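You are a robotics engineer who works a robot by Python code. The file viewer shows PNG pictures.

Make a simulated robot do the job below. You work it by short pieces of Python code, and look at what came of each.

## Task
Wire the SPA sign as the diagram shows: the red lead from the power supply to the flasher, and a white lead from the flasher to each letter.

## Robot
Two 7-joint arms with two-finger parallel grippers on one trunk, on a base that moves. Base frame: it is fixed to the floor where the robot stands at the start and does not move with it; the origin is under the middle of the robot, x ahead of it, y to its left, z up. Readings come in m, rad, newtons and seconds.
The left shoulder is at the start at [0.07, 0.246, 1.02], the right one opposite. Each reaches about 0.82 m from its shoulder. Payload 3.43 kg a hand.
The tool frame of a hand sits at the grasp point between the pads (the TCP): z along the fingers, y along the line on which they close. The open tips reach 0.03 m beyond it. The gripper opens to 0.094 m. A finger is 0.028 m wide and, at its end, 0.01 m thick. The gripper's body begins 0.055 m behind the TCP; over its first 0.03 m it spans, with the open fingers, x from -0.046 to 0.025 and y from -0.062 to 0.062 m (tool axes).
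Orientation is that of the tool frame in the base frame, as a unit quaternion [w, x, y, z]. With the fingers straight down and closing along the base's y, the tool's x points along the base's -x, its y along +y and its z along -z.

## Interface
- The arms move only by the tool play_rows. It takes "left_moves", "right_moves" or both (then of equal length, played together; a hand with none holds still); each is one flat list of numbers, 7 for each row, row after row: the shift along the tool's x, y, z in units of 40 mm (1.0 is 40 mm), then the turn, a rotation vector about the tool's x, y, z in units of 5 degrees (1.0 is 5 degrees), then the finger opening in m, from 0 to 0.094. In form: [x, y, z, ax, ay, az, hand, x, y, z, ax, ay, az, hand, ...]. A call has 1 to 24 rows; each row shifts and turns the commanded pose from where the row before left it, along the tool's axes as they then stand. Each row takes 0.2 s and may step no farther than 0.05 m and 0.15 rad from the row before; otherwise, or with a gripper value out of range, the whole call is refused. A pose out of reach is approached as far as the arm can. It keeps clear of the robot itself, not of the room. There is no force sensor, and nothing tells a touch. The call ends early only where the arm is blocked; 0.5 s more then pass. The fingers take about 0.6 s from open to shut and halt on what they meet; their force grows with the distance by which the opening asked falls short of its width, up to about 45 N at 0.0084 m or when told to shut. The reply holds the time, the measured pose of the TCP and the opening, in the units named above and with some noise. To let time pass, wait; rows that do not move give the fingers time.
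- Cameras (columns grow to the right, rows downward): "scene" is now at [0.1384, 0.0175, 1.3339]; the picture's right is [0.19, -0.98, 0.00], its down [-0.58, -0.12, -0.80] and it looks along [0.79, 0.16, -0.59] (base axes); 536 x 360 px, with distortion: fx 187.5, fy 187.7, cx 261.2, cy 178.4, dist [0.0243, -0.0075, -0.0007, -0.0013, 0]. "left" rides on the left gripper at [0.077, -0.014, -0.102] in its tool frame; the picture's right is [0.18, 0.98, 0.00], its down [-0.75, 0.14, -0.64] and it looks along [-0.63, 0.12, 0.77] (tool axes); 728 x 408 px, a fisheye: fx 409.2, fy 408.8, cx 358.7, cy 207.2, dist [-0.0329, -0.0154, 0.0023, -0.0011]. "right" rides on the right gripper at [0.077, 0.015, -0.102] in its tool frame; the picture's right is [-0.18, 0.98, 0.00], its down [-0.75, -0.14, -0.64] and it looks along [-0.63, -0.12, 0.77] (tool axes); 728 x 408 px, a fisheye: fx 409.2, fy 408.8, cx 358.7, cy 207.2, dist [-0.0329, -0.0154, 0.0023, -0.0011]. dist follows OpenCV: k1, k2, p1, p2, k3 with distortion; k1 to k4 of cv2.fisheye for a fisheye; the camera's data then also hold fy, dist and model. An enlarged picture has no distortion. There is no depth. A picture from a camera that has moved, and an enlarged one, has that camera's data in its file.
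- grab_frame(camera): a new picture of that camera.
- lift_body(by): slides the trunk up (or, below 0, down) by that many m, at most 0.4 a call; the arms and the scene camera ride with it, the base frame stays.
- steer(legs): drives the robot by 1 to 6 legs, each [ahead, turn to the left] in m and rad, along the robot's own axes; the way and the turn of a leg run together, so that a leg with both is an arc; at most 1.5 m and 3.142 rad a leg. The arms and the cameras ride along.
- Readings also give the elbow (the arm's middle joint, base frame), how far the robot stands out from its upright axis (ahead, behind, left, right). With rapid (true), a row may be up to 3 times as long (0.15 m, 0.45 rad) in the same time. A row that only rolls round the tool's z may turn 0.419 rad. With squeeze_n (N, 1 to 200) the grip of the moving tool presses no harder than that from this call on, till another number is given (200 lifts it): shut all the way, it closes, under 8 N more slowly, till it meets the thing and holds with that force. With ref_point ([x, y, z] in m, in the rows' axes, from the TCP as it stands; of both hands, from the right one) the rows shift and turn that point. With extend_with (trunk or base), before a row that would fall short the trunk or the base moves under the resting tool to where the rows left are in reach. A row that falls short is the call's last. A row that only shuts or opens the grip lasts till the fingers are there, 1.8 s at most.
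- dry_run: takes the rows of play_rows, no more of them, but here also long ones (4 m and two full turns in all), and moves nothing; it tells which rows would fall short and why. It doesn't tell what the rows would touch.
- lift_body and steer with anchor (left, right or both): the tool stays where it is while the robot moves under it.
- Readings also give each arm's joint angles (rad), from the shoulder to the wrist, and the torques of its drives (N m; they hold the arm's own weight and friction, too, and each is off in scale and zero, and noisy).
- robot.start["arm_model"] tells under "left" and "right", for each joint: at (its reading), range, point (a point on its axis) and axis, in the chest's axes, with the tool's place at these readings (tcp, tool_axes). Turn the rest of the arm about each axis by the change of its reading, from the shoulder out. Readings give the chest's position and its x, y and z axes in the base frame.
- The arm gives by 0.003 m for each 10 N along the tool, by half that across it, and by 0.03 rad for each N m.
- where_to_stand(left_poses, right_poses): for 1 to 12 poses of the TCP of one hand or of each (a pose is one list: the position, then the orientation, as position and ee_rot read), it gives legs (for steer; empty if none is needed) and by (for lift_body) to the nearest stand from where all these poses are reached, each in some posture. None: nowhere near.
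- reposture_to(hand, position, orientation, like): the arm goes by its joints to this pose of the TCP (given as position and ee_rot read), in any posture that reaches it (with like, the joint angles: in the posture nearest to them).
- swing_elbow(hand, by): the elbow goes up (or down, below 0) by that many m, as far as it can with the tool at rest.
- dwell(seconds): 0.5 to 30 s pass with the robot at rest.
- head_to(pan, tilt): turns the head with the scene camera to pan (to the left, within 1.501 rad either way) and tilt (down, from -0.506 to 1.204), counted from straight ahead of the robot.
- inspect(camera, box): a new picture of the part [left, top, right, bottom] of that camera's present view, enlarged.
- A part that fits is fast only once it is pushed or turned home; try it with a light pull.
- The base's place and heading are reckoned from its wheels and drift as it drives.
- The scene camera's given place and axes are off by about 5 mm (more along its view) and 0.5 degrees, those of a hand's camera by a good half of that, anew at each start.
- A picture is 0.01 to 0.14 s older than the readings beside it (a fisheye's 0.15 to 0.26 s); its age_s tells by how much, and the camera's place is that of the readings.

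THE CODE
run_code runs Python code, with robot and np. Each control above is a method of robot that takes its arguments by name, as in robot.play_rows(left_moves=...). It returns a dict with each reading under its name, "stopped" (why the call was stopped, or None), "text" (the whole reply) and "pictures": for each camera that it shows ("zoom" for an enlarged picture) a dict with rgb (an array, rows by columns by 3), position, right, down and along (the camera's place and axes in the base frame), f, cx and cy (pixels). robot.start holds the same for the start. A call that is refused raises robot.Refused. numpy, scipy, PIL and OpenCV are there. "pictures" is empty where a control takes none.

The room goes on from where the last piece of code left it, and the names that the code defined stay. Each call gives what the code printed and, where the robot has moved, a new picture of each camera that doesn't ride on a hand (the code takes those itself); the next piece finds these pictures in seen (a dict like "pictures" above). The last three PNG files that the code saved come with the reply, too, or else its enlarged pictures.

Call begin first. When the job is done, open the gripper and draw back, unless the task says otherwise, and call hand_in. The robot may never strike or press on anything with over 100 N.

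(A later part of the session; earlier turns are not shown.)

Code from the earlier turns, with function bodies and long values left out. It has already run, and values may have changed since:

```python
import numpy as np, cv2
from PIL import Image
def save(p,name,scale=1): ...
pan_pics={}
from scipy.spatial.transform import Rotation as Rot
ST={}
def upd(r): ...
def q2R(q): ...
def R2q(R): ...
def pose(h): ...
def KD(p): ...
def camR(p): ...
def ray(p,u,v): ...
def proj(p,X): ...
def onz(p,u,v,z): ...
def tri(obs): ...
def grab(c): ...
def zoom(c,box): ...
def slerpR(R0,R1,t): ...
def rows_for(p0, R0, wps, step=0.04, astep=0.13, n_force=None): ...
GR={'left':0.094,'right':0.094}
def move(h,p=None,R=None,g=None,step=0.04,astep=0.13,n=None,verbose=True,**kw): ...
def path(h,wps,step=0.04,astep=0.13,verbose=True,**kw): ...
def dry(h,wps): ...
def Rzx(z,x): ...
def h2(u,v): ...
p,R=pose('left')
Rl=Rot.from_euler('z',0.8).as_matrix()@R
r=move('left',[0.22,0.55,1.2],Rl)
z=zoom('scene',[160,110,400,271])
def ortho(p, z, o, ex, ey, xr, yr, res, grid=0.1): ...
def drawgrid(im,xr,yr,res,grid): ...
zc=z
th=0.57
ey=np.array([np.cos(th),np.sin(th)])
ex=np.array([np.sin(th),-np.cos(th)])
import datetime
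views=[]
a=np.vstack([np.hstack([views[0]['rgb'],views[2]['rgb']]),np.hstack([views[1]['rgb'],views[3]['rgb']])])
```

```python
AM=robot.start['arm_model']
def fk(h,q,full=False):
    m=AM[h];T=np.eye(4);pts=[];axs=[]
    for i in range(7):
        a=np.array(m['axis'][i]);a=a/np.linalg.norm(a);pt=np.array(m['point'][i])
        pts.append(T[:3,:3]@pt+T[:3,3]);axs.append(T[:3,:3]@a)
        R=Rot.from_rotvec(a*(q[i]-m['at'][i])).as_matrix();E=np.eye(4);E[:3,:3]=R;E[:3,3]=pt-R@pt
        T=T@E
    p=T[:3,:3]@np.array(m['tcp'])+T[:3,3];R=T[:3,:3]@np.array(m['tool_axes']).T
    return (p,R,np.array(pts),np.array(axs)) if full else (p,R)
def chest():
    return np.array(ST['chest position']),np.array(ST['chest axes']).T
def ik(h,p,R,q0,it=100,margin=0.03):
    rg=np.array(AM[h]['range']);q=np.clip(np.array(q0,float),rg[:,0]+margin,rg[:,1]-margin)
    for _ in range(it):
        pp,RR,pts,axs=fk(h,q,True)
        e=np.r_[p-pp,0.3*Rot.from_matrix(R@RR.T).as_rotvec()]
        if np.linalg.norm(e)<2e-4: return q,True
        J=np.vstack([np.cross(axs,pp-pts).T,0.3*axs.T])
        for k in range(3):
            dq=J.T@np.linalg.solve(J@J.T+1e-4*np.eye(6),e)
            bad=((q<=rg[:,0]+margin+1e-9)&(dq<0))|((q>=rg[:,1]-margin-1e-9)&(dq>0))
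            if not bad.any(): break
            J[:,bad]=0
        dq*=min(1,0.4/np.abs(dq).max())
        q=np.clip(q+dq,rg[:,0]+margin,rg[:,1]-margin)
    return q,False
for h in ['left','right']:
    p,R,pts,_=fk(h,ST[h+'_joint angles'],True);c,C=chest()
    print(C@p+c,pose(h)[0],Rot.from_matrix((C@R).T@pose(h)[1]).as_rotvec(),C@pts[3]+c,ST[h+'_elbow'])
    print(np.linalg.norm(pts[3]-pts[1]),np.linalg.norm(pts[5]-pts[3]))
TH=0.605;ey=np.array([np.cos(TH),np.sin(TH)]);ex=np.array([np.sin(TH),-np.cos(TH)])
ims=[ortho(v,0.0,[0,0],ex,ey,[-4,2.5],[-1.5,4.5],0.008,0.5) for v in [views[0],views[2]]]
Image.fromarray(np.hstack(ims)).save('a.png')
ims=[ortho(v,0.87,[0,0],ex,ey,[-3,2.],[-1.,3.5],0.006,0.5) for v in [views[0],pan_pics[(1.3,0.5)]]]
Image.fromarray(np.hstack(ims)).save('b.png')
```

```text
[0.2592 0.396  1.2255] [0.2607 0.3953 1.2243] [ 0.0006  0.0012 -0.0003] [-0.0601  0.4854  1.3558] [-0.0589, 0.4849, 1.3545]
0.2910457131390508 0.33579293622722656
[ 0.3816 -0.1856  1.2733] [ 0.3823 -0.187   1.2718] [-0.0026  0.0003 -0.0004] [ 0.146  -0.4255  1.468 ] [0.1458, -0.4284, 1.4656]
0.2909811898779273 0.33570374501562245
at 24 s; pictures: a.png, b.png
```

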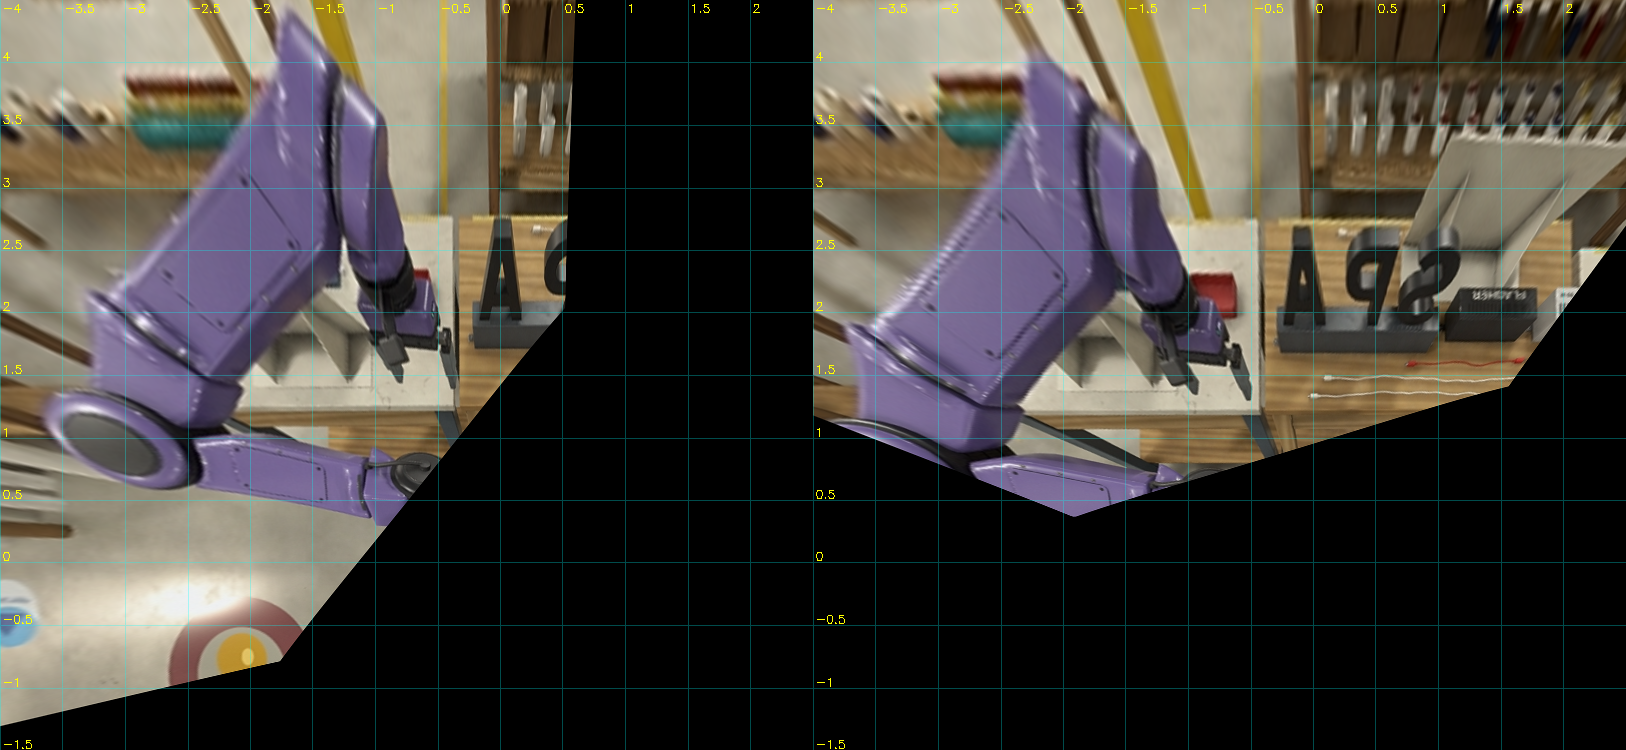

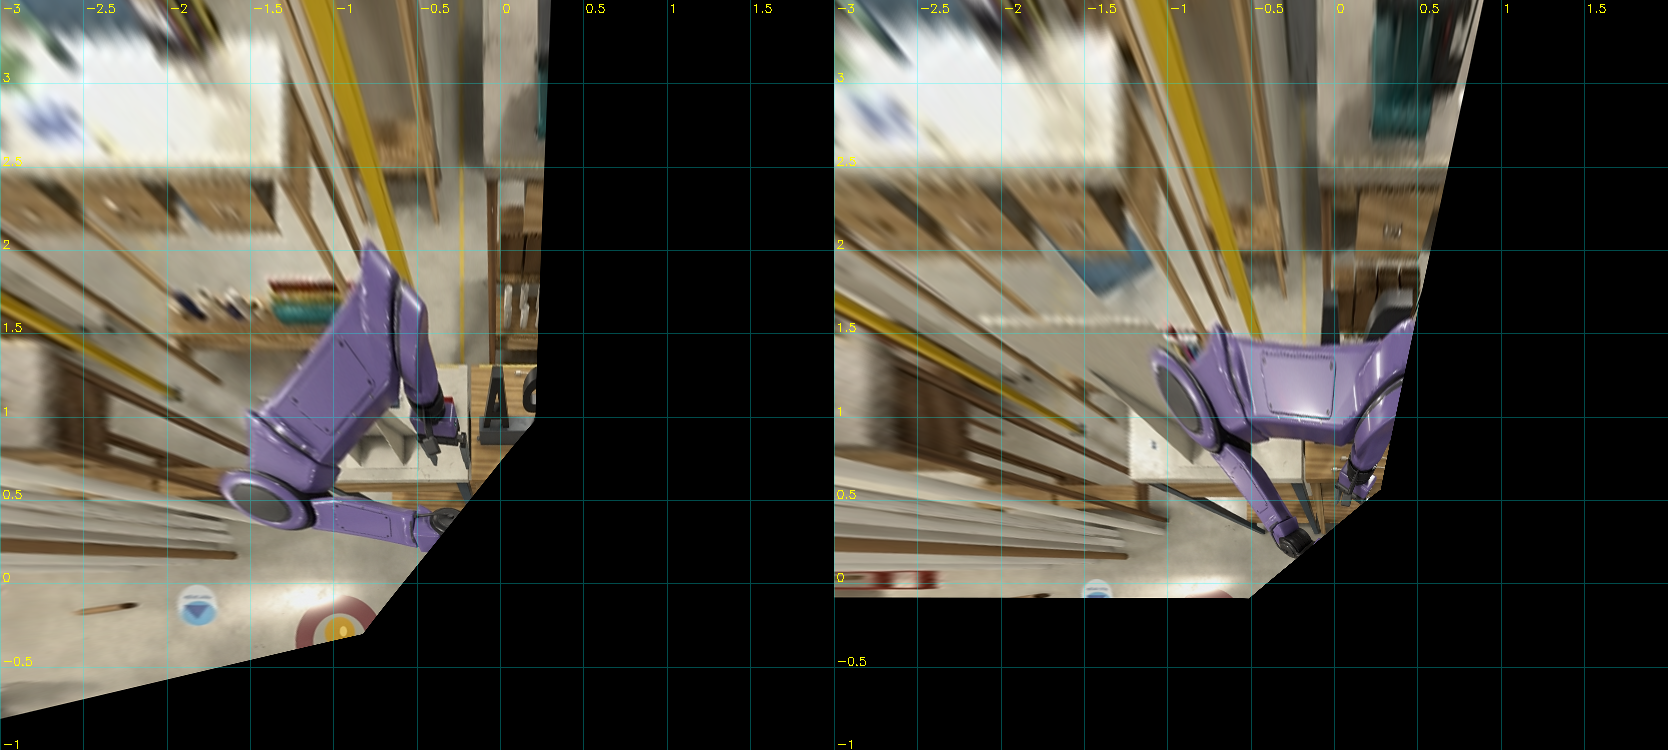

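```python
ims=[ortho(views[3],zz,[0,0],ex,ey,[-0.5,1.5],[-0.9,1.1],0.0025,0.2) for zz in [0.03,0.88]]
Image.fromarray(np.hstack(ims)).save('a.png')
def toT(p): p=np.array(p,float); return np.array([p[:2]@ex,p[:2]@ey,*p[2:]])
def frT(t): return np.array([*(t[0]*ex+t[1]*ey),*t[2:]])
save(views[3],'b.png',2); save(pan_pics[(-0.4,0.5)],'c.png',2)
```

```text
at 24 s; pictures: a.png, b.png, c.png
```

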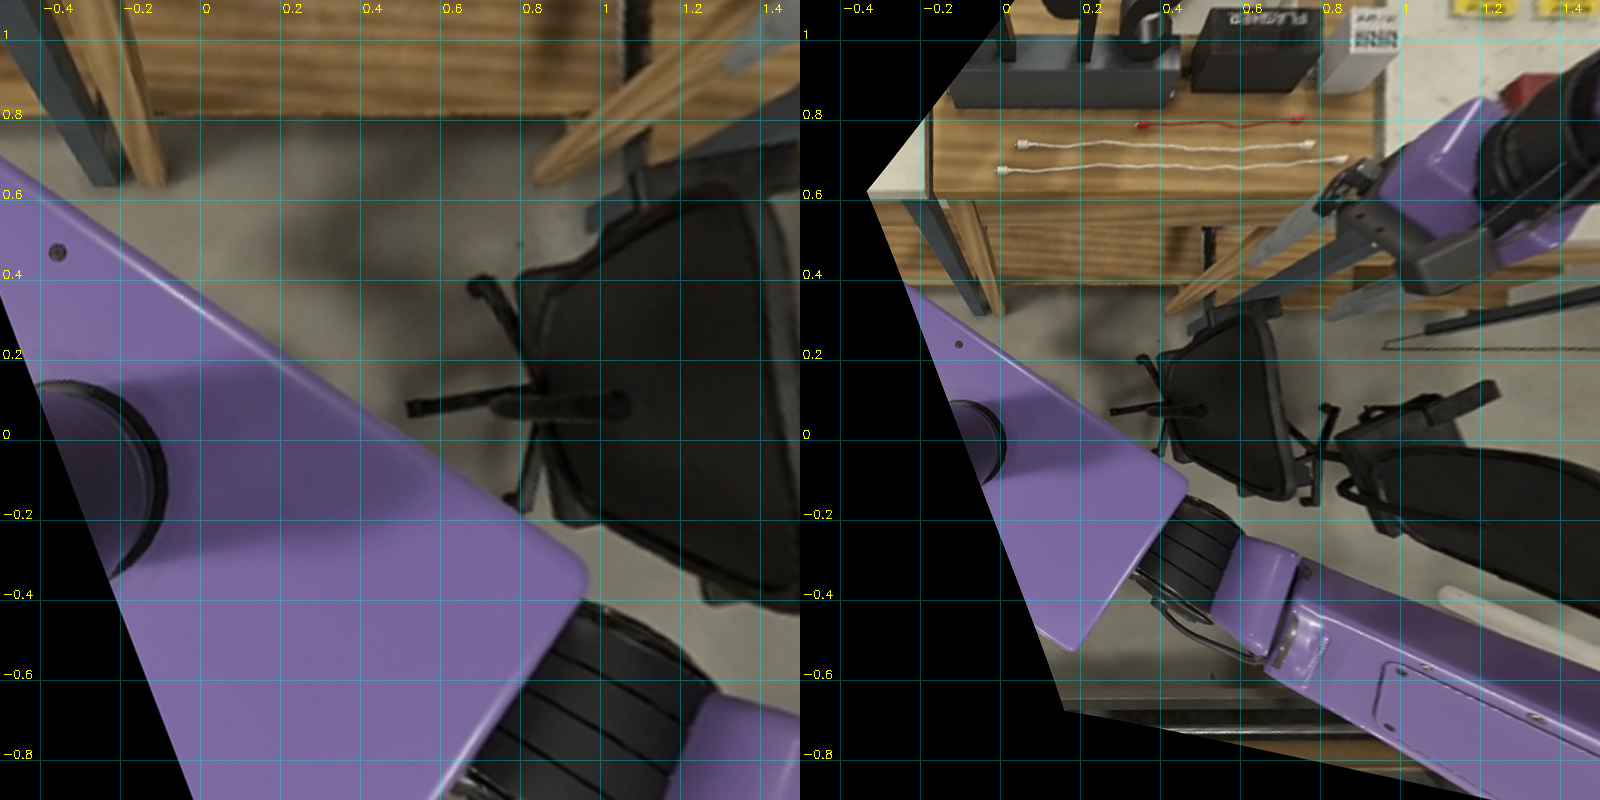

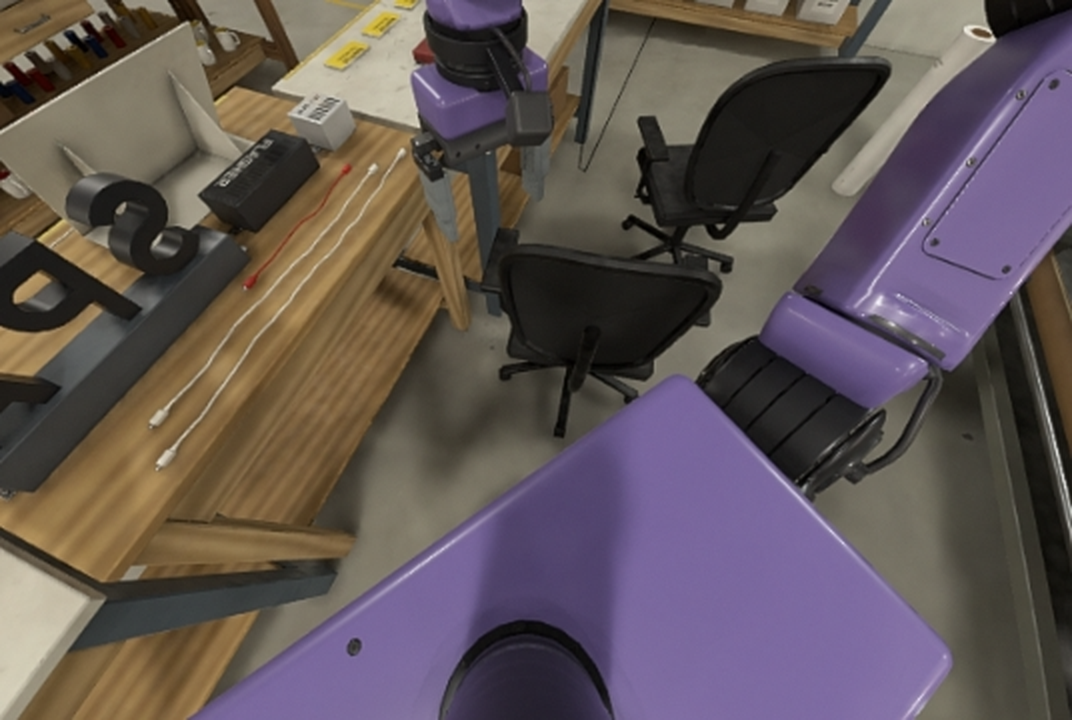

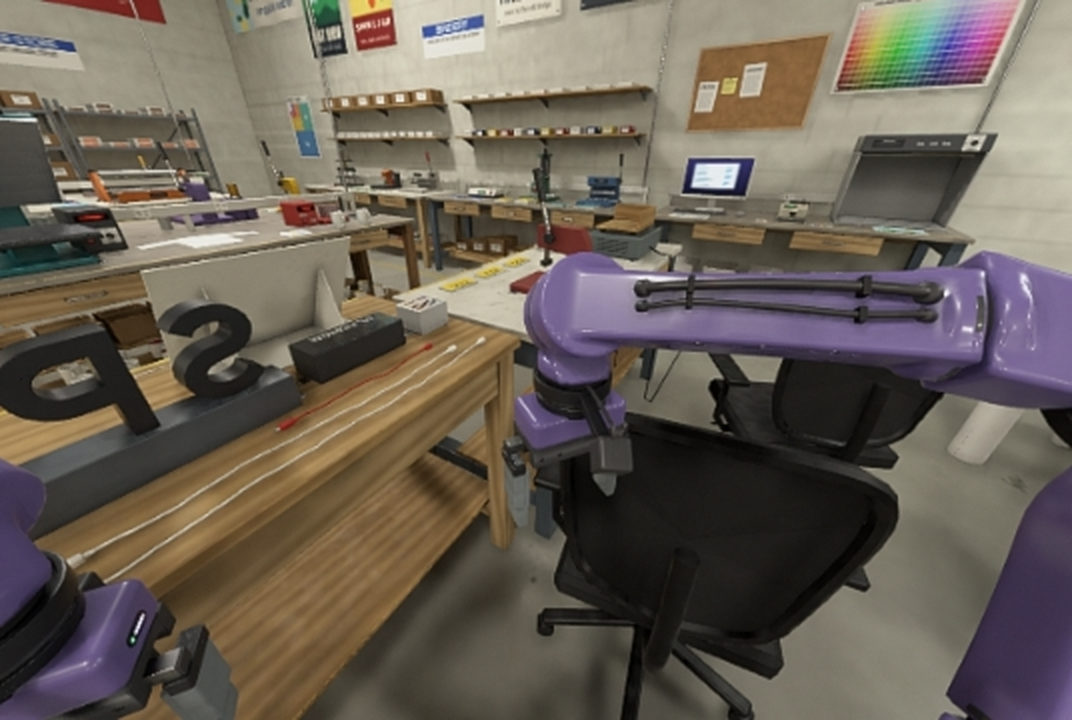

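```python
rng=np.random.default_rng(0)
RD=np.array([[-1,0,0],[0,1,0],[0,0,-1.]])
def sols(h,p,R,n=60):
    rg=np.array(AM[h]['range']);out=[]
    for i in range(n):
        q,ok=ik(h,np.array(p,float),R,rng.uniform(rg[:,0],rg[:,1]),60)
        if ok:
            m=np.minimum(q-rg[:,0],rg[:,1]-q).min();out.append((m,q,fk(h,q,True)[2][3]))
    out.sort(key=lambda t:-t[0]);return out
for h,s in [('left',1),('right',-1)]:
    for p in [[0.38,0.28*s,-0.1],[0.45,0.2*s,-0.3]]:
        print(h,p)
        for m,q,e in sols(h,p,RD)[:8]: print('  ',round(m,2),q.round(2),e.round(2))
```

```text
left [0.38, 0.28, -0.1]
code10:26: RuntimeWarning: divide by zero encountered in scalar divide
  dq*=min(1,0.4/np.abs(dq).max())
   0.26 [ 1.59  1.35  1.84  2.25 -0.57 -2.25  1.74] [0.16 0.52 0.01]
   0.26 [ 1.42  1.33  2.03  2.25 -0.55 -2.32  1.78] [ 0.17  0.52 -0.  ]
   0.26 [ 1.34  1.32  2.11  2.25 -0.54 -2.35  1.81] [ 0.17  0.52 -0.01]
   0.26 [ 2.55  1.28  0.83  2.25 -0.62 -1.94  1.5 ] [0.14 0.52 0.07]
   0.26 [ 2.51  1.3   0.88  2.25 -0.62 -1.96  1.52] [0.14 0.52 0.07]
   0.25 [ 2.72  1.23  0.65  2.25 -0.62 -1.85  1.44] [0.14 0.51 0.09]
   0.22 [ 1.12  1.27  2.35  2.25 -0.49 -2.48  1.91] [ 0.17  0.52 -0.03]
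   0.18 [ 1.09  1.27  2.38  2.25 -0.48 -2.5   1.93] [ 0.17  0.52 -0.03]
left [0.45, 0.2, -0.3]
   0.55 [ 2.03  0.72  0.7   1.96 -1.12 -1.11  1.34] [0.29 0.42 0.08]
   0.55 [ 1.44  0.95  1.4   1.96 -1.27 -1.6   1.51] [ 0.26  0.46 -0.03]
   0.55 [ 2.29  0.3   0.31  1.96 -0.72 -0.65  0.96] [0.3  0.32 0.16]
   0.55 [ 1.8   0.86  0.99  1.96 -1.21 -1.34  1.44] [0.28 0.45 0.03]
   0.55 [ 0.98  0.93  1.92  1.96 -1.32 -1.91  1.59] [ 0.24  0.46 -0.1 ]
   0.55 [ 2.23  0.45  0.42  1.96  1.81  0.8  -2.42] [0.3  0.36 0.14]
   0.55 [ 2.08  0.67  0.64  1.96  1.49  1.05 -2.39] [0.29 0.41 0.09]
   0.55 [ 2.26  0.39  0.37  1.96  1.92  0.73 -2.45] [0.3  0.35 0.15]
right [0.38, -0.28, -0.1]
   0.26 [ 2.63  1.26  0.75  2.25 -0.62 -1.9   1.47] [ 0.14 -0.52  0.08]
   0.26 [ 2.01  1.35  1.4   2.25 -0.6  -2.13  1.64] [ 0.15 -0.52  0.03]
   0.18 [ 1.09  1.27  2.38  2.25 -0.47 -2.5   1.93] [ 0.17 -0.52 -0.03]
   0.17 [ 1.08  1.26  2.39  2.25 -0.47 -2.51  1.94] [ 0.17 -0.52 -0.03]
   0.15 [ 1.06  1.26  2.42  2.25 -0.46 -2.53  1.95] [ 0.18 -0.52 -0.03]
   0.11 [ 1.03  1.24  2.45  2.25 -0.45 -2.55  1.98] [ 0.18 -0.51 -0.04]
   0.11 [ 1.03  1.24  2.45  2.25 -0.45 -2.56  1.98] [ 0.18 -0.51 -0.04]
   0.11 [ 1.02  1.24  2.46  2.25 -0.44 -2.56  1.98] [ 0.18 -0.51 -0.04]
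right [0.45, -0.2, -0.3]
   0.55 [ 2.28  0.33  0.33  1.96 -0.77 -0.68  1.  ] [ 0.3  -0.33  0.16]
   0.55 [ 1.89  0.82  0.88  1.96 -1.18 -1.26  1.41] [ 0.28 -0.44  0.05]
   0.55 [ 2.26  0.39  0.37  1.96 -0.84 -0.73  1.07] [ 0.3  -0.35  0.15]
   0.55 [ 1.91  0.8   0.85  1.96 -1.17 -1.24  1.4 ] [ 0.28 -0.44  0.05]
   0.55 [ 1.16  0.95  1.72  1.96 -1.3  -1.79  1.56] [ 0.25 -0.47 -0.07]
   0.55 [ 2.26  0.38  0.36  1.96  1.94  0.72 -2.45] [ 0.3  -0.34  0.15]
   0.51 [ 1.69  0.9   1.11  1.96  1.09  1.43 -2.49] [ 0.27 -0.46  0.01]
   0.41 [ 1.4   0.95  1.44  1.96  0.89  1.63 -2.6 ] [ 0.26 -0.47 -0.04]
at 24 s; pictures: none, as the robot has not moved
```

```python
try:
    r=upd(robot.reposture_to(hand='left',position=[0.36,0.30,1.22],orientation=R2q(RD),like=[2.3,1.35,1.1,2.25,-0.6,-2.2,1.6]));print(r['stopped'])
except robot.Refused as e: print(e)
r=move('right',[0.36,-0.30,1.22],RD)
r=upd(robot.head_to(pan=0.3,tilt=0.7))
print(r['text'])
```

```text
None
right stopped: None pos [ 0.3567 -0.2991  1.2226] err [-0.0033  0.0009  0.0026] aerr 0.003 w 0.0943
time: 33.6
left_position: [0.3601, 0.2995, 1.219]
left_ee_rot: [-0.001, 0.0, 1.0, 0.0]
left_gripper_width: 0.0941
left_joint angles: [2.487, 1.368, 1.134, 2.211, -0.291, -2.325, 1.719]
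left_joint torques: [6.66, -5.16, 4.39, -5.06, -0.05, 0.07, -0.16]
left_elbow: [0.1307, 0.5245, 1.3096]
right_position: [0.3569, -0.2993, 1.2224]
right_ee_rot: [-0.001, -0.001, 1.0, -0.001]
right_gripper_width: 0.0943
right_joint angles: [2.74, 1.335, 0.873, 2.217, -0.305, -2.248, 1.646]
right_joint torques: [11.55, -7.86, 5.06, -3.28, 0.14, -0.03, -0.16]
right_elbow: [0.1204, -0.5181, 1.3262]
trunk travel left (down, up): [-0.83, 0.01]
robot x, y, heading: [-0.0017, 0.0011, 0.003]
stands out: [0.415, 0.272, 0.595, 0.595]
chest position: [0.0002, 0.0003, 1.2515]
chest axes: [[1.0, 0.0, -0.0001], [0.0, 1.0, 0.0], [0.0001, 0.0, 1.0]]
head pan, tilt: [0.3, 0.7]
at 34 s; pictures: scene
```

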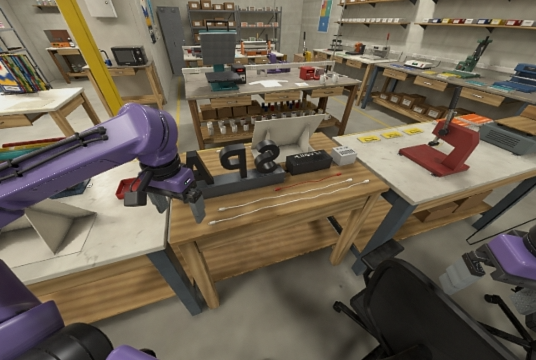

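```python
r=upd(robot.steer(legs=[[0,0.16],[0.2,0],[0,0.442]]));print(r['text'])
upd(robot.head_to(pan=-0.35,tilt=0.8))
s3=grab('scene');save(s3,'a.png',2)
print(toT(ST['robot x, y, heading'][:2]))
```

```text
time: 37.6
left_position: [0.3319, 0.4802, 1.219]
left_ee_rot: [0.0, -0.29, 0.957, -0.001]
left_gripper_width: 0.0941
left_joint angles: [2.489, 1.37, 1.133, 2.213, -0.291, -2.323, 1.717]
left_joint torques: [6.56, -5.01, 4.44, -5.06, -0.06, 0.1, -0.16]
left_elbow: [0.0186, 0.5419, 1.3089]
right_position: [0.6633, -0.0185, 1.2209]
right_ee_rot: [-0.001, -0.291, 0.957, -0.001]
right_gripper_width: 0.0943
right_joint angles: [2.742, 1.337, 0.871, 2.217, -0.305, -2.248, 1.646]
right_joint torques: [11.82, -7.87, 4.98, -3.26, 0.12, -0.04, -0.17]
right_elbow: [0.5895, -0.3379, 1.3258]
trunk travel left (down, up): [-0.831, 0.009]
robot x, y, heading: [0.1985, 0.03, 0.591]
stands out: [0.415, 0.272, 0.596, 0.595]
chest position: [0.1999, 0.0316, 1.2506]
chest axes: [[0.8315, 0.5555, 0.0], [-0.5555, 0.8315, -0.0004], [-0.0003, 0.0004, 1.0]]
head pan, tilt: [0.3, 0.7]
[0.0882 0.1803]
at 39 s; pictures: scene, a.png
```

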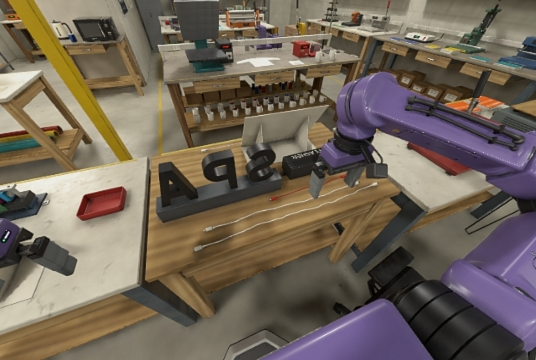

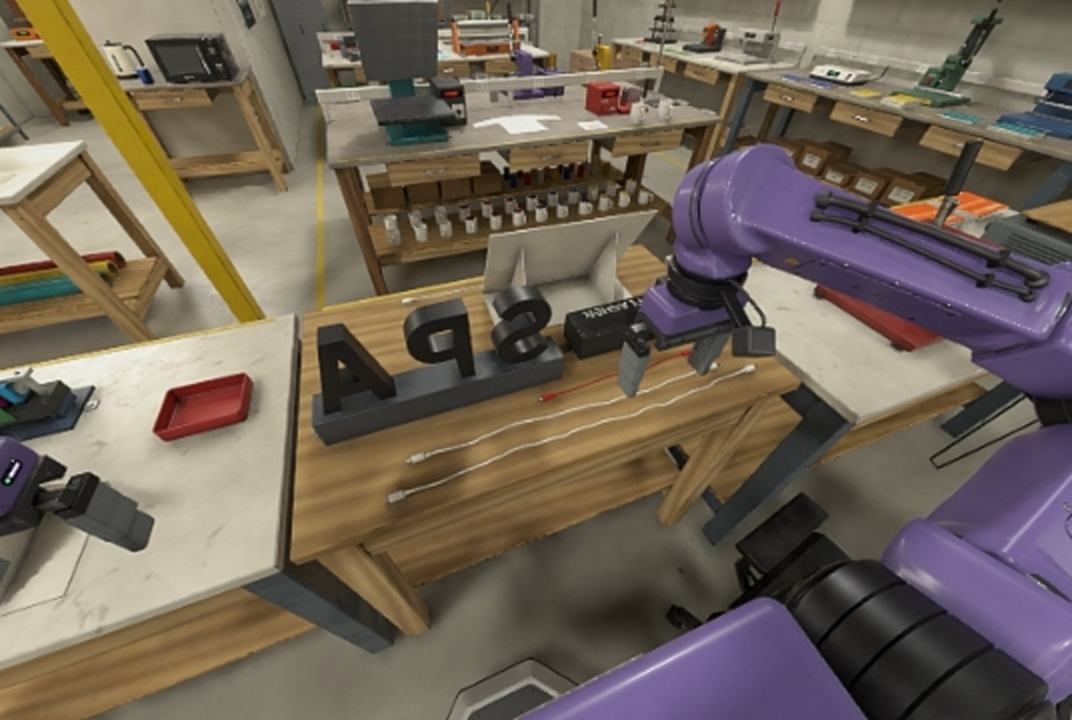

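```python
for z in [0.1,0.2,0.3,0.4]:
    print(z,[toT(onz(s3,*h2(u,v),z)).round(3) for u,v in [(532,658),(458,690),(575,690)]])
upd(robot.head_to(pan=0,tilt=1.2))
s4=grab('scene');save(s4,'a.png',2)
```

```text
0.1 [array([0.198, 0.438, 0.1  ]), array([-0.027,  0.449,  0.1  ]), array([0.287, 0.328, 0.1  ])]
0.2 [array([0.193, 0.429, 0.2  ]), array([-0.017,  0.439,  0.2  ]), array([0.276, 0.326, 0.2  ])]
0.3 [array([0.187, 0.42 , 0.3  ]), array([-0.007,  0.43 ,  0.3  ]), array([0.264, 0.325, 0.3  ])]
0.4 [array([0.182, 0.412, 0.4  ]), array([0.003, 0.42 , 0.4  ]), array([0.252, 0.324, 0.4  ])]
at 40 s; pictures: scene, a.png
```

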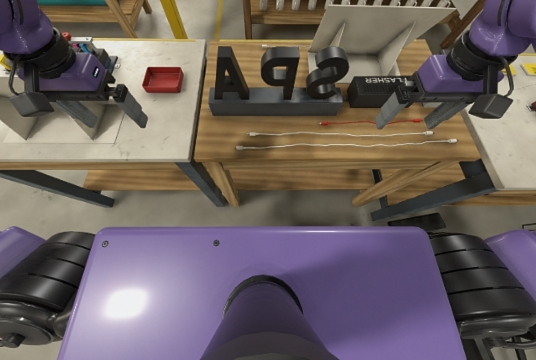

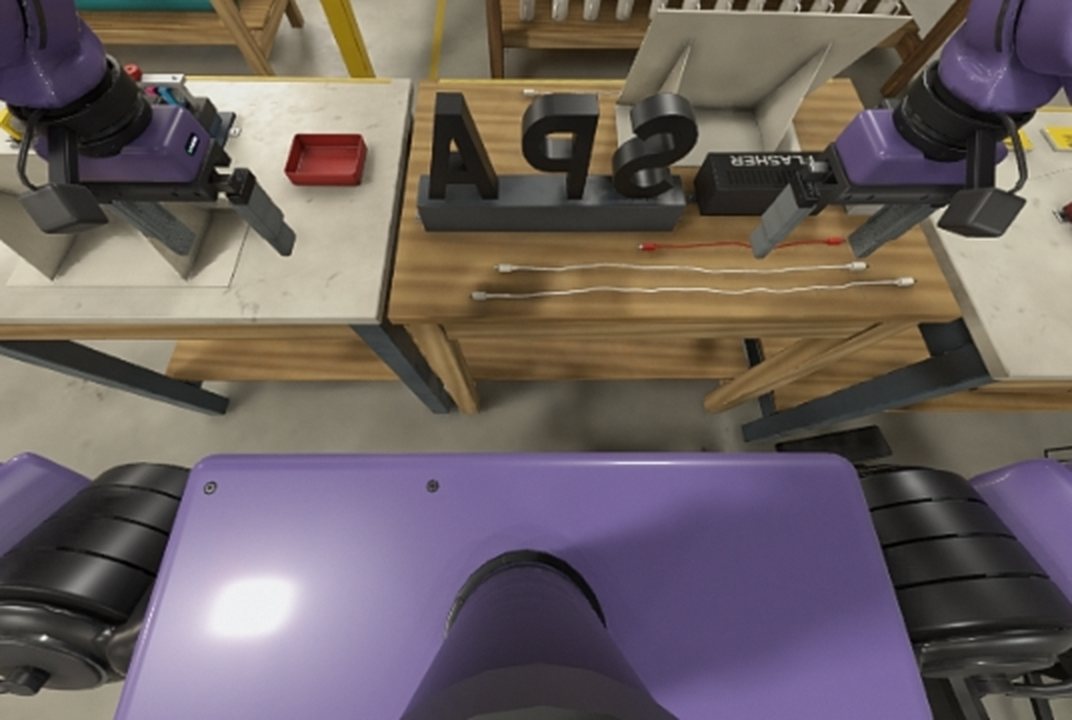

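```python
r=upd(robot.steer(legs=[[0,-0.78],[0.195,0],[0,0.795]]));print(r['stopped'],ST['robot x, y, heading'],toT(ST['robot x, y, heading'][:2]))
upd(robot.head_to(pan=-0.2,tilt=0.95))
s5=grab('scene');save(s5,'a.png',2)
Image.fromarray(ortho(s5,0.88,[0,0],ex,ey,[-0.3,1.1],[0.5,1.45],0.0013)).save('b.png')
```

```text
None [0.3932, 0.0007, 0.626] [0.2231 0.3238]
at 47 s; pictures: scene, a.png, b.png
```

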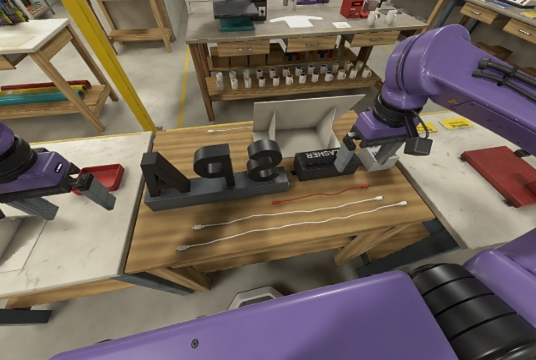

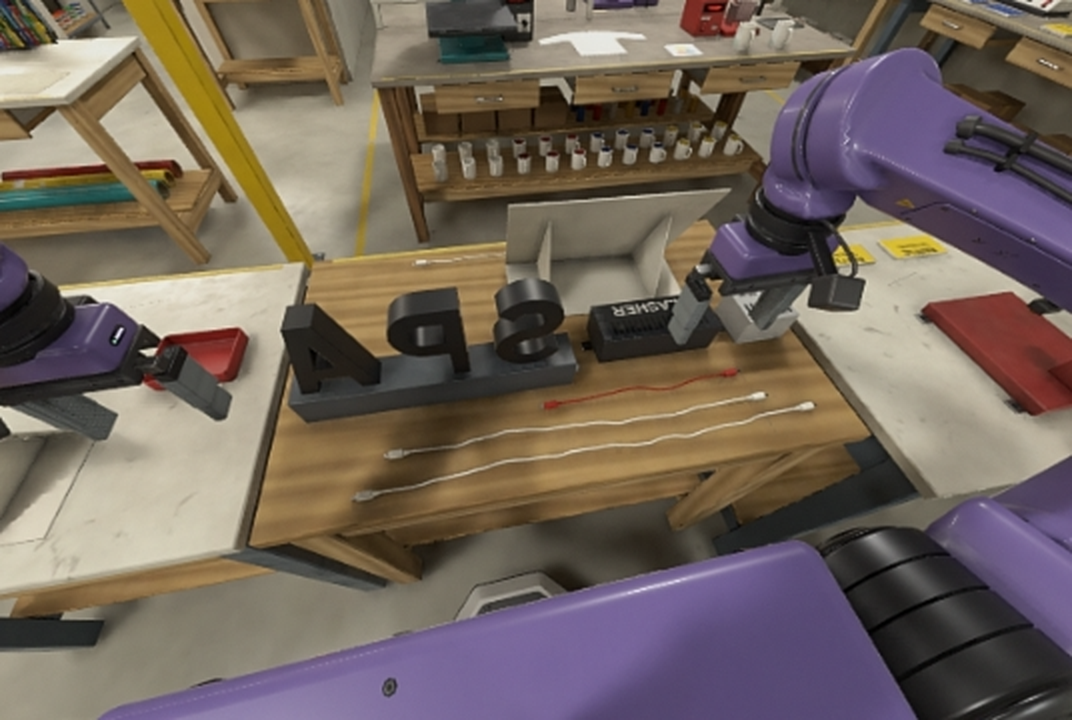

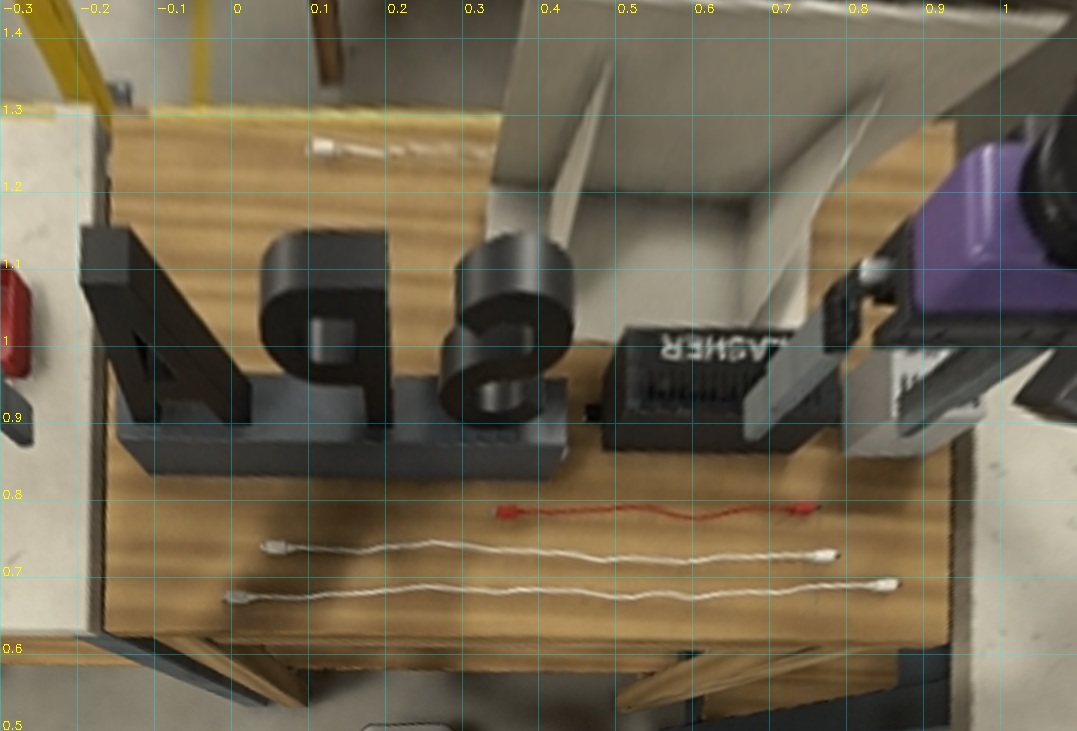

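```python
FR={'o':np.zeros(3),'th':0.605}
def MT():
    t=FR['th'];return np.array([[np.sin(t),np.cos(t),0],[-np.cos(t),np.sin(t),0],[0,0,1.]])
def toT(p):
    p=np.array(p,float)
    if len(p)==2: p=np.r_[p,0]
    return MT().T@(p-FR['o'])
def frT(t): return MT()@np.array(t,float)+FR['o']
def poseT(h): p,R=pose(h);return toT(p),MT().T@R
def camT(p):
    q=dict(p);q['position']=toT(p['position'])
    for k in('right','down','along'): q[k]=MT().T@np.array(p[k])
    return q
def RT(face,tilt=0,side=0):
    # face: degrees, direction (in T, from +x ccw) in which the tool's -x points; tilt: fingers lean toward that direction; side: roll about that direction
    R=Rot.from_euler('z',face,degrees=True).as_matrix()@Rot.from_euler('x',side,degrees=True).as_matrix()@Rot.from_euler('y',-tilt,degrees=True).as_matrix()@RD
    return R
def mv(h,p=None,R=None,g=None,**kw):
    v=kw.pop('verbose',True)
    r=move(h,None if p is None else frT(p),None if R is None else MT()@R,g,verbose=False,**kw)
    pp,RR=poseT(h)
    if v: print(h,'T',pp,'err',None if p is None else (pp-p).round(4),'aerr',None if R is None else round(float(np.linalg.norm(Rot.from_matrix(RR.T@R).as_rotvec())),3),'w',ST[h+'_gripper_width'],'q',np.round(ST[h+'_joint angles'],2), [l for l in r['text'].split('\n') if 'reach' in l or 'block' in l])
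    return r
def dryT(h,wps): return dry(h,[(frT(w[0]),MT()@w[1],GR[h]) for w in wps])
def gT(c): 
    p=camT(grab(c))
    if c!='scene': p['tool']=poseT(c)
    return p
def zT(c,box):
    p=camT(zoom(c,box))
    if c!='scene': p['tool']=poseT(c)
    return p
def oT(p,z,xr,yr,res,grid=0.05): return ortho(p,z,[0,0],[1,0],[0,1],xr,yr,res,grid)
print(poseT('right'))
print(dryT('right',[([0.70,0.72,1.08],RT(90))]))
print(dryT('right',[([0.70,0.72,1.08],RT(0))]))
print(dryT('right',[([0.70,0.72,1.08],RT(180))]))
```

```text
(array([0.5195, 0.6834, 1.2214]), array([[ 0.0151, -0.9999,  0.0019],
       [-0.9999, -0.0151, -0.0006],
       [ 0.0006, -0.0019, -1.    ]]))
every row is in reach
every row is in reach
every row is in reach
at 47 s; pictures: scene
```

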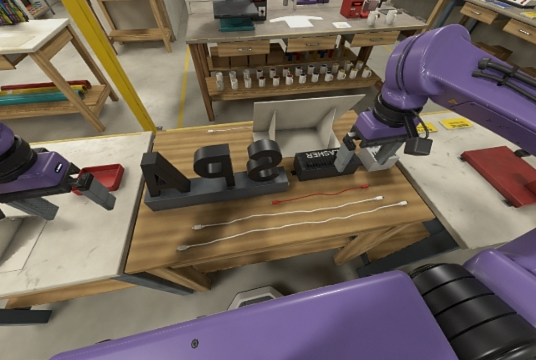

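```python
V={}
mv('right',[0.72,0.70,1.06],RT(90)); robot.dwell(seconds=0.5); V['a']=gT('right')
mv('right',[0.74,0.74,1.02],RT(0)); robot.dwell(seconds=0.5); V['b']=gT('right')
save(V['a'],'a.png',1.5);save(V['b'],'b.png',1.5)
```

```text
right T [0.7189 0.6998 1.0603] err [-0.0011 -0.0002  0.0003] aerr 0.007 w 0.0943 q [ 2.59  1.92  0.75  1.98 -0.92 -2.33  1.04] []
right T [0.7433 0.7398 1.0197] err [ 0.0033 -0.0002 -0.0003] aerr 0.009 w 0.0943 q [ 2.42  1.7   0.69  1.78 -1.07 -1.88  2.32] []
at 54 s; pictures: scene, a.png, b.png
```

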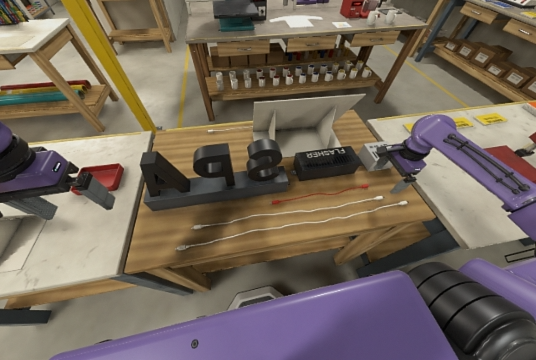

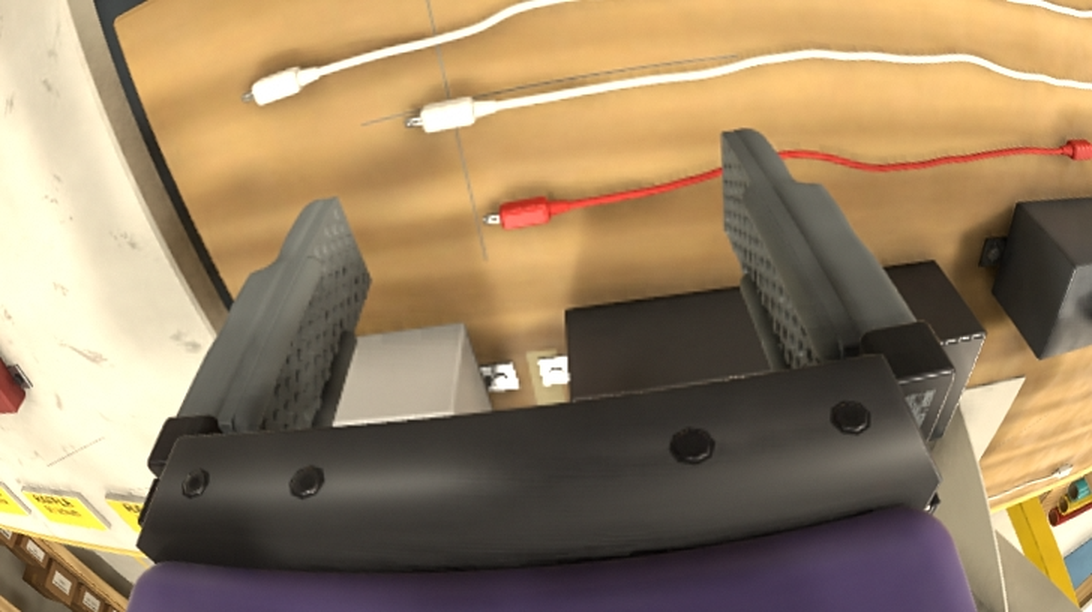

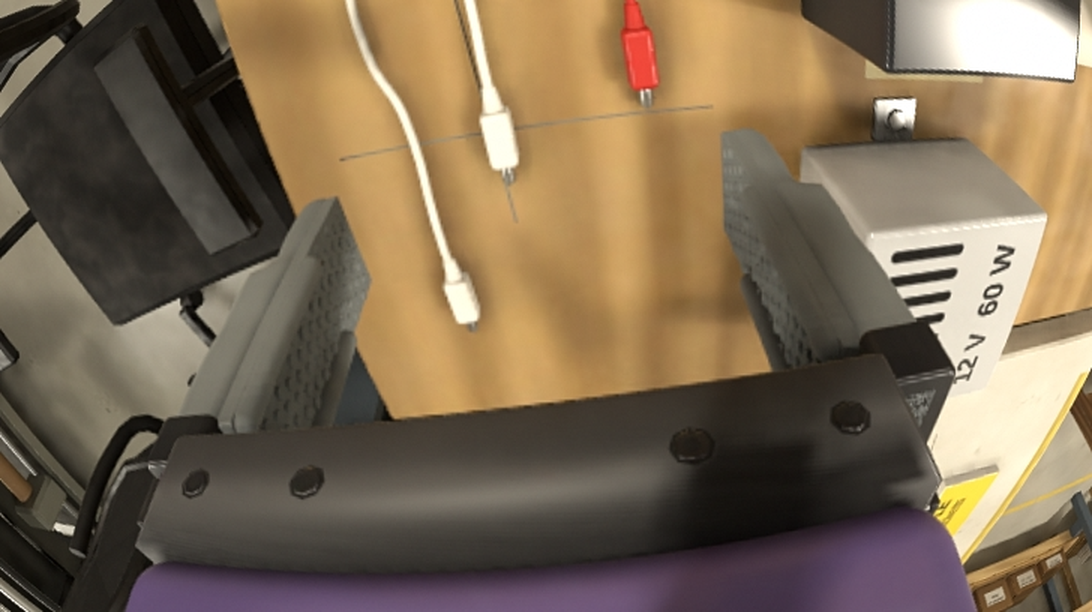

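```python
def hs(u,v,s=1.5): return ((u+0.5)/s-0.5,(v+0.5)/s-0.5)
pts={'red tip':((484,220),(647,105)),'w1 tip':((406,123),(509,182)),'w2 tip':((244,99),(473,329)),'cross':((452,106),(500,131)),'scr end':((485,259),(712,106)),'scr end2':((362,125),(517,222)),'psu screw':((500,377),(897,119)),'psu top corner':((464,324),(803,150))}
for k,(a,b) in pts.items(): print(k,*tri([(V['a'],*hs(*a)),(V['b'],*hs(*b))]))
z=zT('right',[290,0,470,135]);save(z,'a.png',1.5);print(z['rgb'].shape)
```

```text
red tip [0.7631 0.7818 0.88  ] [0.0014, 0.0014]
w1 tip [0.7875 0.7175 0.8829] [0.0012, 0.0012]
w2 tip [0.8666 0.6806 0.8843] [0.0013, 0.0013]
cross [0.7657 0.7175 0.8735] [0.0005, 0.0005]
scr end [0.7703 0.8116 0.8726] [0.0013, 0.0013]
scr end2 [0.8126 0.7154 0.8757] [0.0011, 0.0011]
psu screw [0.7846 0.9089 0.8714] [0.0005, 0.0005]
psu top corner [0.7942 0.8534 0.8775] [0.0005, 0.0005]
(728, 728, 3)
at 54 s; pictures: a.png
```

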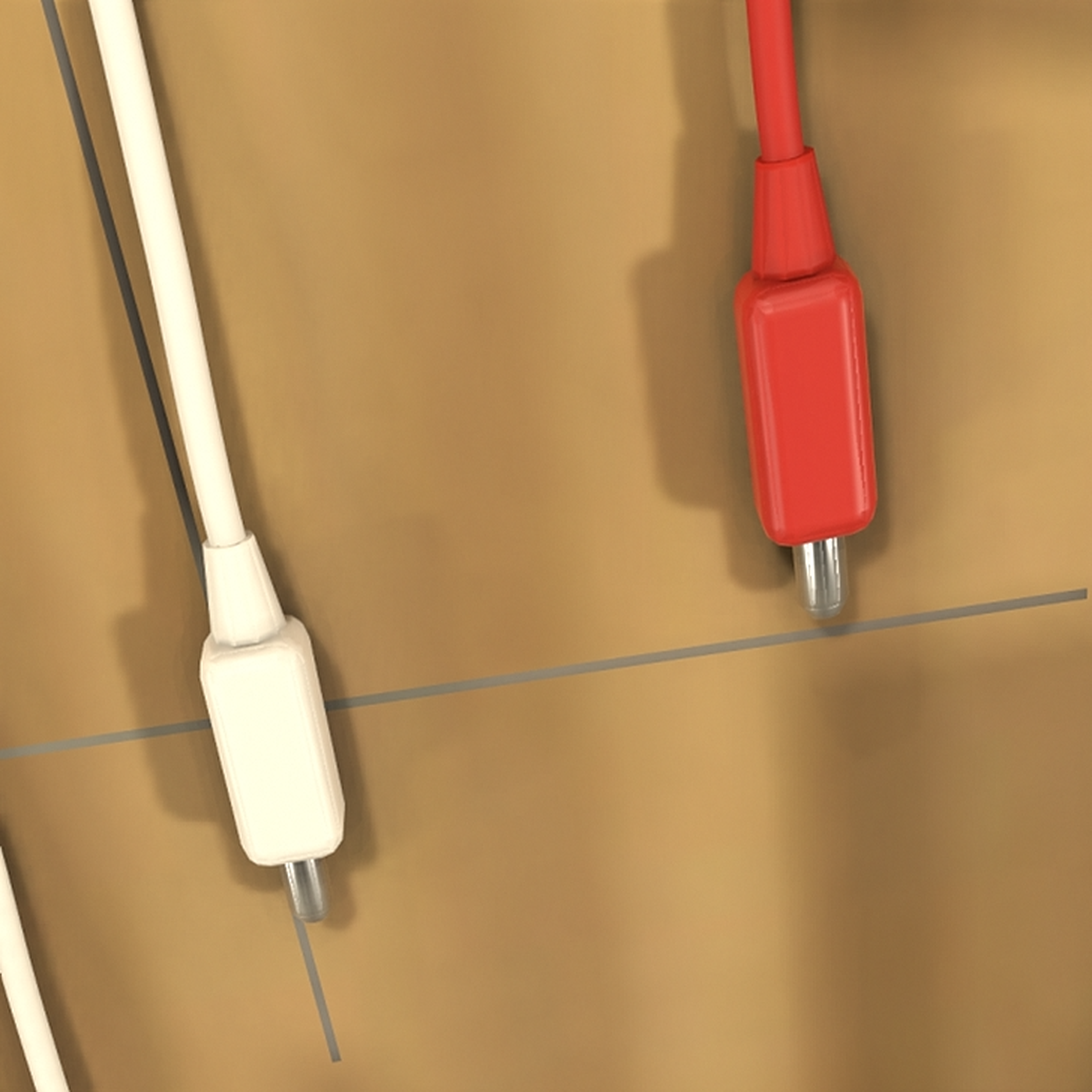

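```python
ZT=0.874
def box_at(p,X,half):
    u,v=proj(p,X)[0];H,W=p['rgb'].shape[:2]
    u=np.clip(u,half,W-half);v=np.clip(v,half,H-half)
    return [u-half,v-half,u+half,v+half]
def avgpose(h,n=4):
    ps=[];qs=[]
    for i in range(n):
        r=upd(robot.dwell(seconds=0.5));p,R=poseT(h);ps.append(p);qs.append(R)
    return np.mean(ps,0),Rot.from_matrix(np.array(qs)).mean().as_matrix(),np.std(ps,0)
print(avgpose('right'))
CV=[]
tgt=np.array([0.765,0.745])
for face,tilt,zz,back in [(0,0,1.02,0.07),(-30,0,1.0,0.06),(45,0,1.03,0.07),(90,0,1.0,0.06),(90,-20,1.02,-0.01),(135,0,1.03,0.07),(170,0,1.0,0.05),(130,-20,1.05,-0.03),(20,-20,1.05,-0.03)]:
    d=np.array([np.cos(np.radians(face)),np.sin(np.radians(face))])
    P=[*(tgt-back*d),zz];R=RT(face,tilt)
    t=dryT('right',[(P,R)])
    if 'every row' not in t: print(face,tilt,t);continue
    mv('right',P,R);robot.dwell(seconds=0.6)
    f=gT('right');z=zT('right',box_at(f,[*tgt,ZT],150));CV.append((f,z))
ims=[oT(z,ZT,[0.66,0.86],[0.65,0.85],0.0005) for f,z in CV]
while len(ims)%3: ims.append(ims[0]*0)
Image.fromarray(np.vstack([np.hstack(ims[i:i+3]) for i in range(0,len(ims),3)])).save('a.png')
```

```text
(array([0.7433, 0.7396, 1.0198]), array([[-1.    ,  0.008 , -0.0018],
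       [ 0.008 ,  1.    , -0.0009],
       [ 0.0018, -0.0009, -1.    ]]), array([0., 0., 0.]))
right T [0.693  0.7465 1.0207] err [-0.002   0.0015  0.0007] aerr 0.003 w 0.0943 q [ 2.4   1.63  0.67  1.89 -1.06 -1.82  2.44] []
right T [0.7135 0.7751 0.9978] err [ 0.0004  0.0001 -0.0022] aerr 0.005 w 0.0943 q [ 2.32  1.46  0.59  1.71 -1.06 -1.59  2.78] []
right T [0.7149 0.6945 1.0305] err [-0.0006 -0.001   0.0005] aerr 0.008 w 0.0943 q [ 2.5   1.95  0.74  2.01 -1.07 -2.16  1.73] []
right T [0.764  0.6852 0.9998] err [-0.001   0.0002 -0.0002] aerr 0.006 w 0.0943 q [ 2.59  2.06  0.69  1.88 -1.17 -2.21  0.78] []
right T [0.7655 0.7559 1.0207] err [0.0005 0.0009 0.0007] aerr 0.007 w 0.0943 q [ 2.33  1.17  0.39  1.38 -0.61 -1.86  0.58] []
right T [0.815  0.6956 1.0305] err [0.0005 0.0001 0.0005] aerr 0.006 w 0.0943 q [ 2.63  1.97  0.73  1.7  -1.1  -2.23 -0.11] []
right T [0.8142 0.7372 0.9984] err [-0.0001  0.0008 -0.0016] aerr 0.008 w 0.0943 q [ 2.6   1.71  0.49  1.55 -1.11 -1.83 -0.9 ] []
right T [0.7469 0.7669 1.051 ] err [ 0.0012 -0.001   0.001 ] aerr 0.007 w 0.0943 q [ 2.46  1.19  0.39  1.59 -0.84 -1.89  0.12] []
right T [0.7919 0.7543 1.0497] err [-0.0013 -0.001  -0.0003] aerr 0.006 w 0.0943 q [ 2.62  1.16  0.01  1.25 -0.22 -1.71  1.38] []
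at 79 s; pictures: scene, a.png
```

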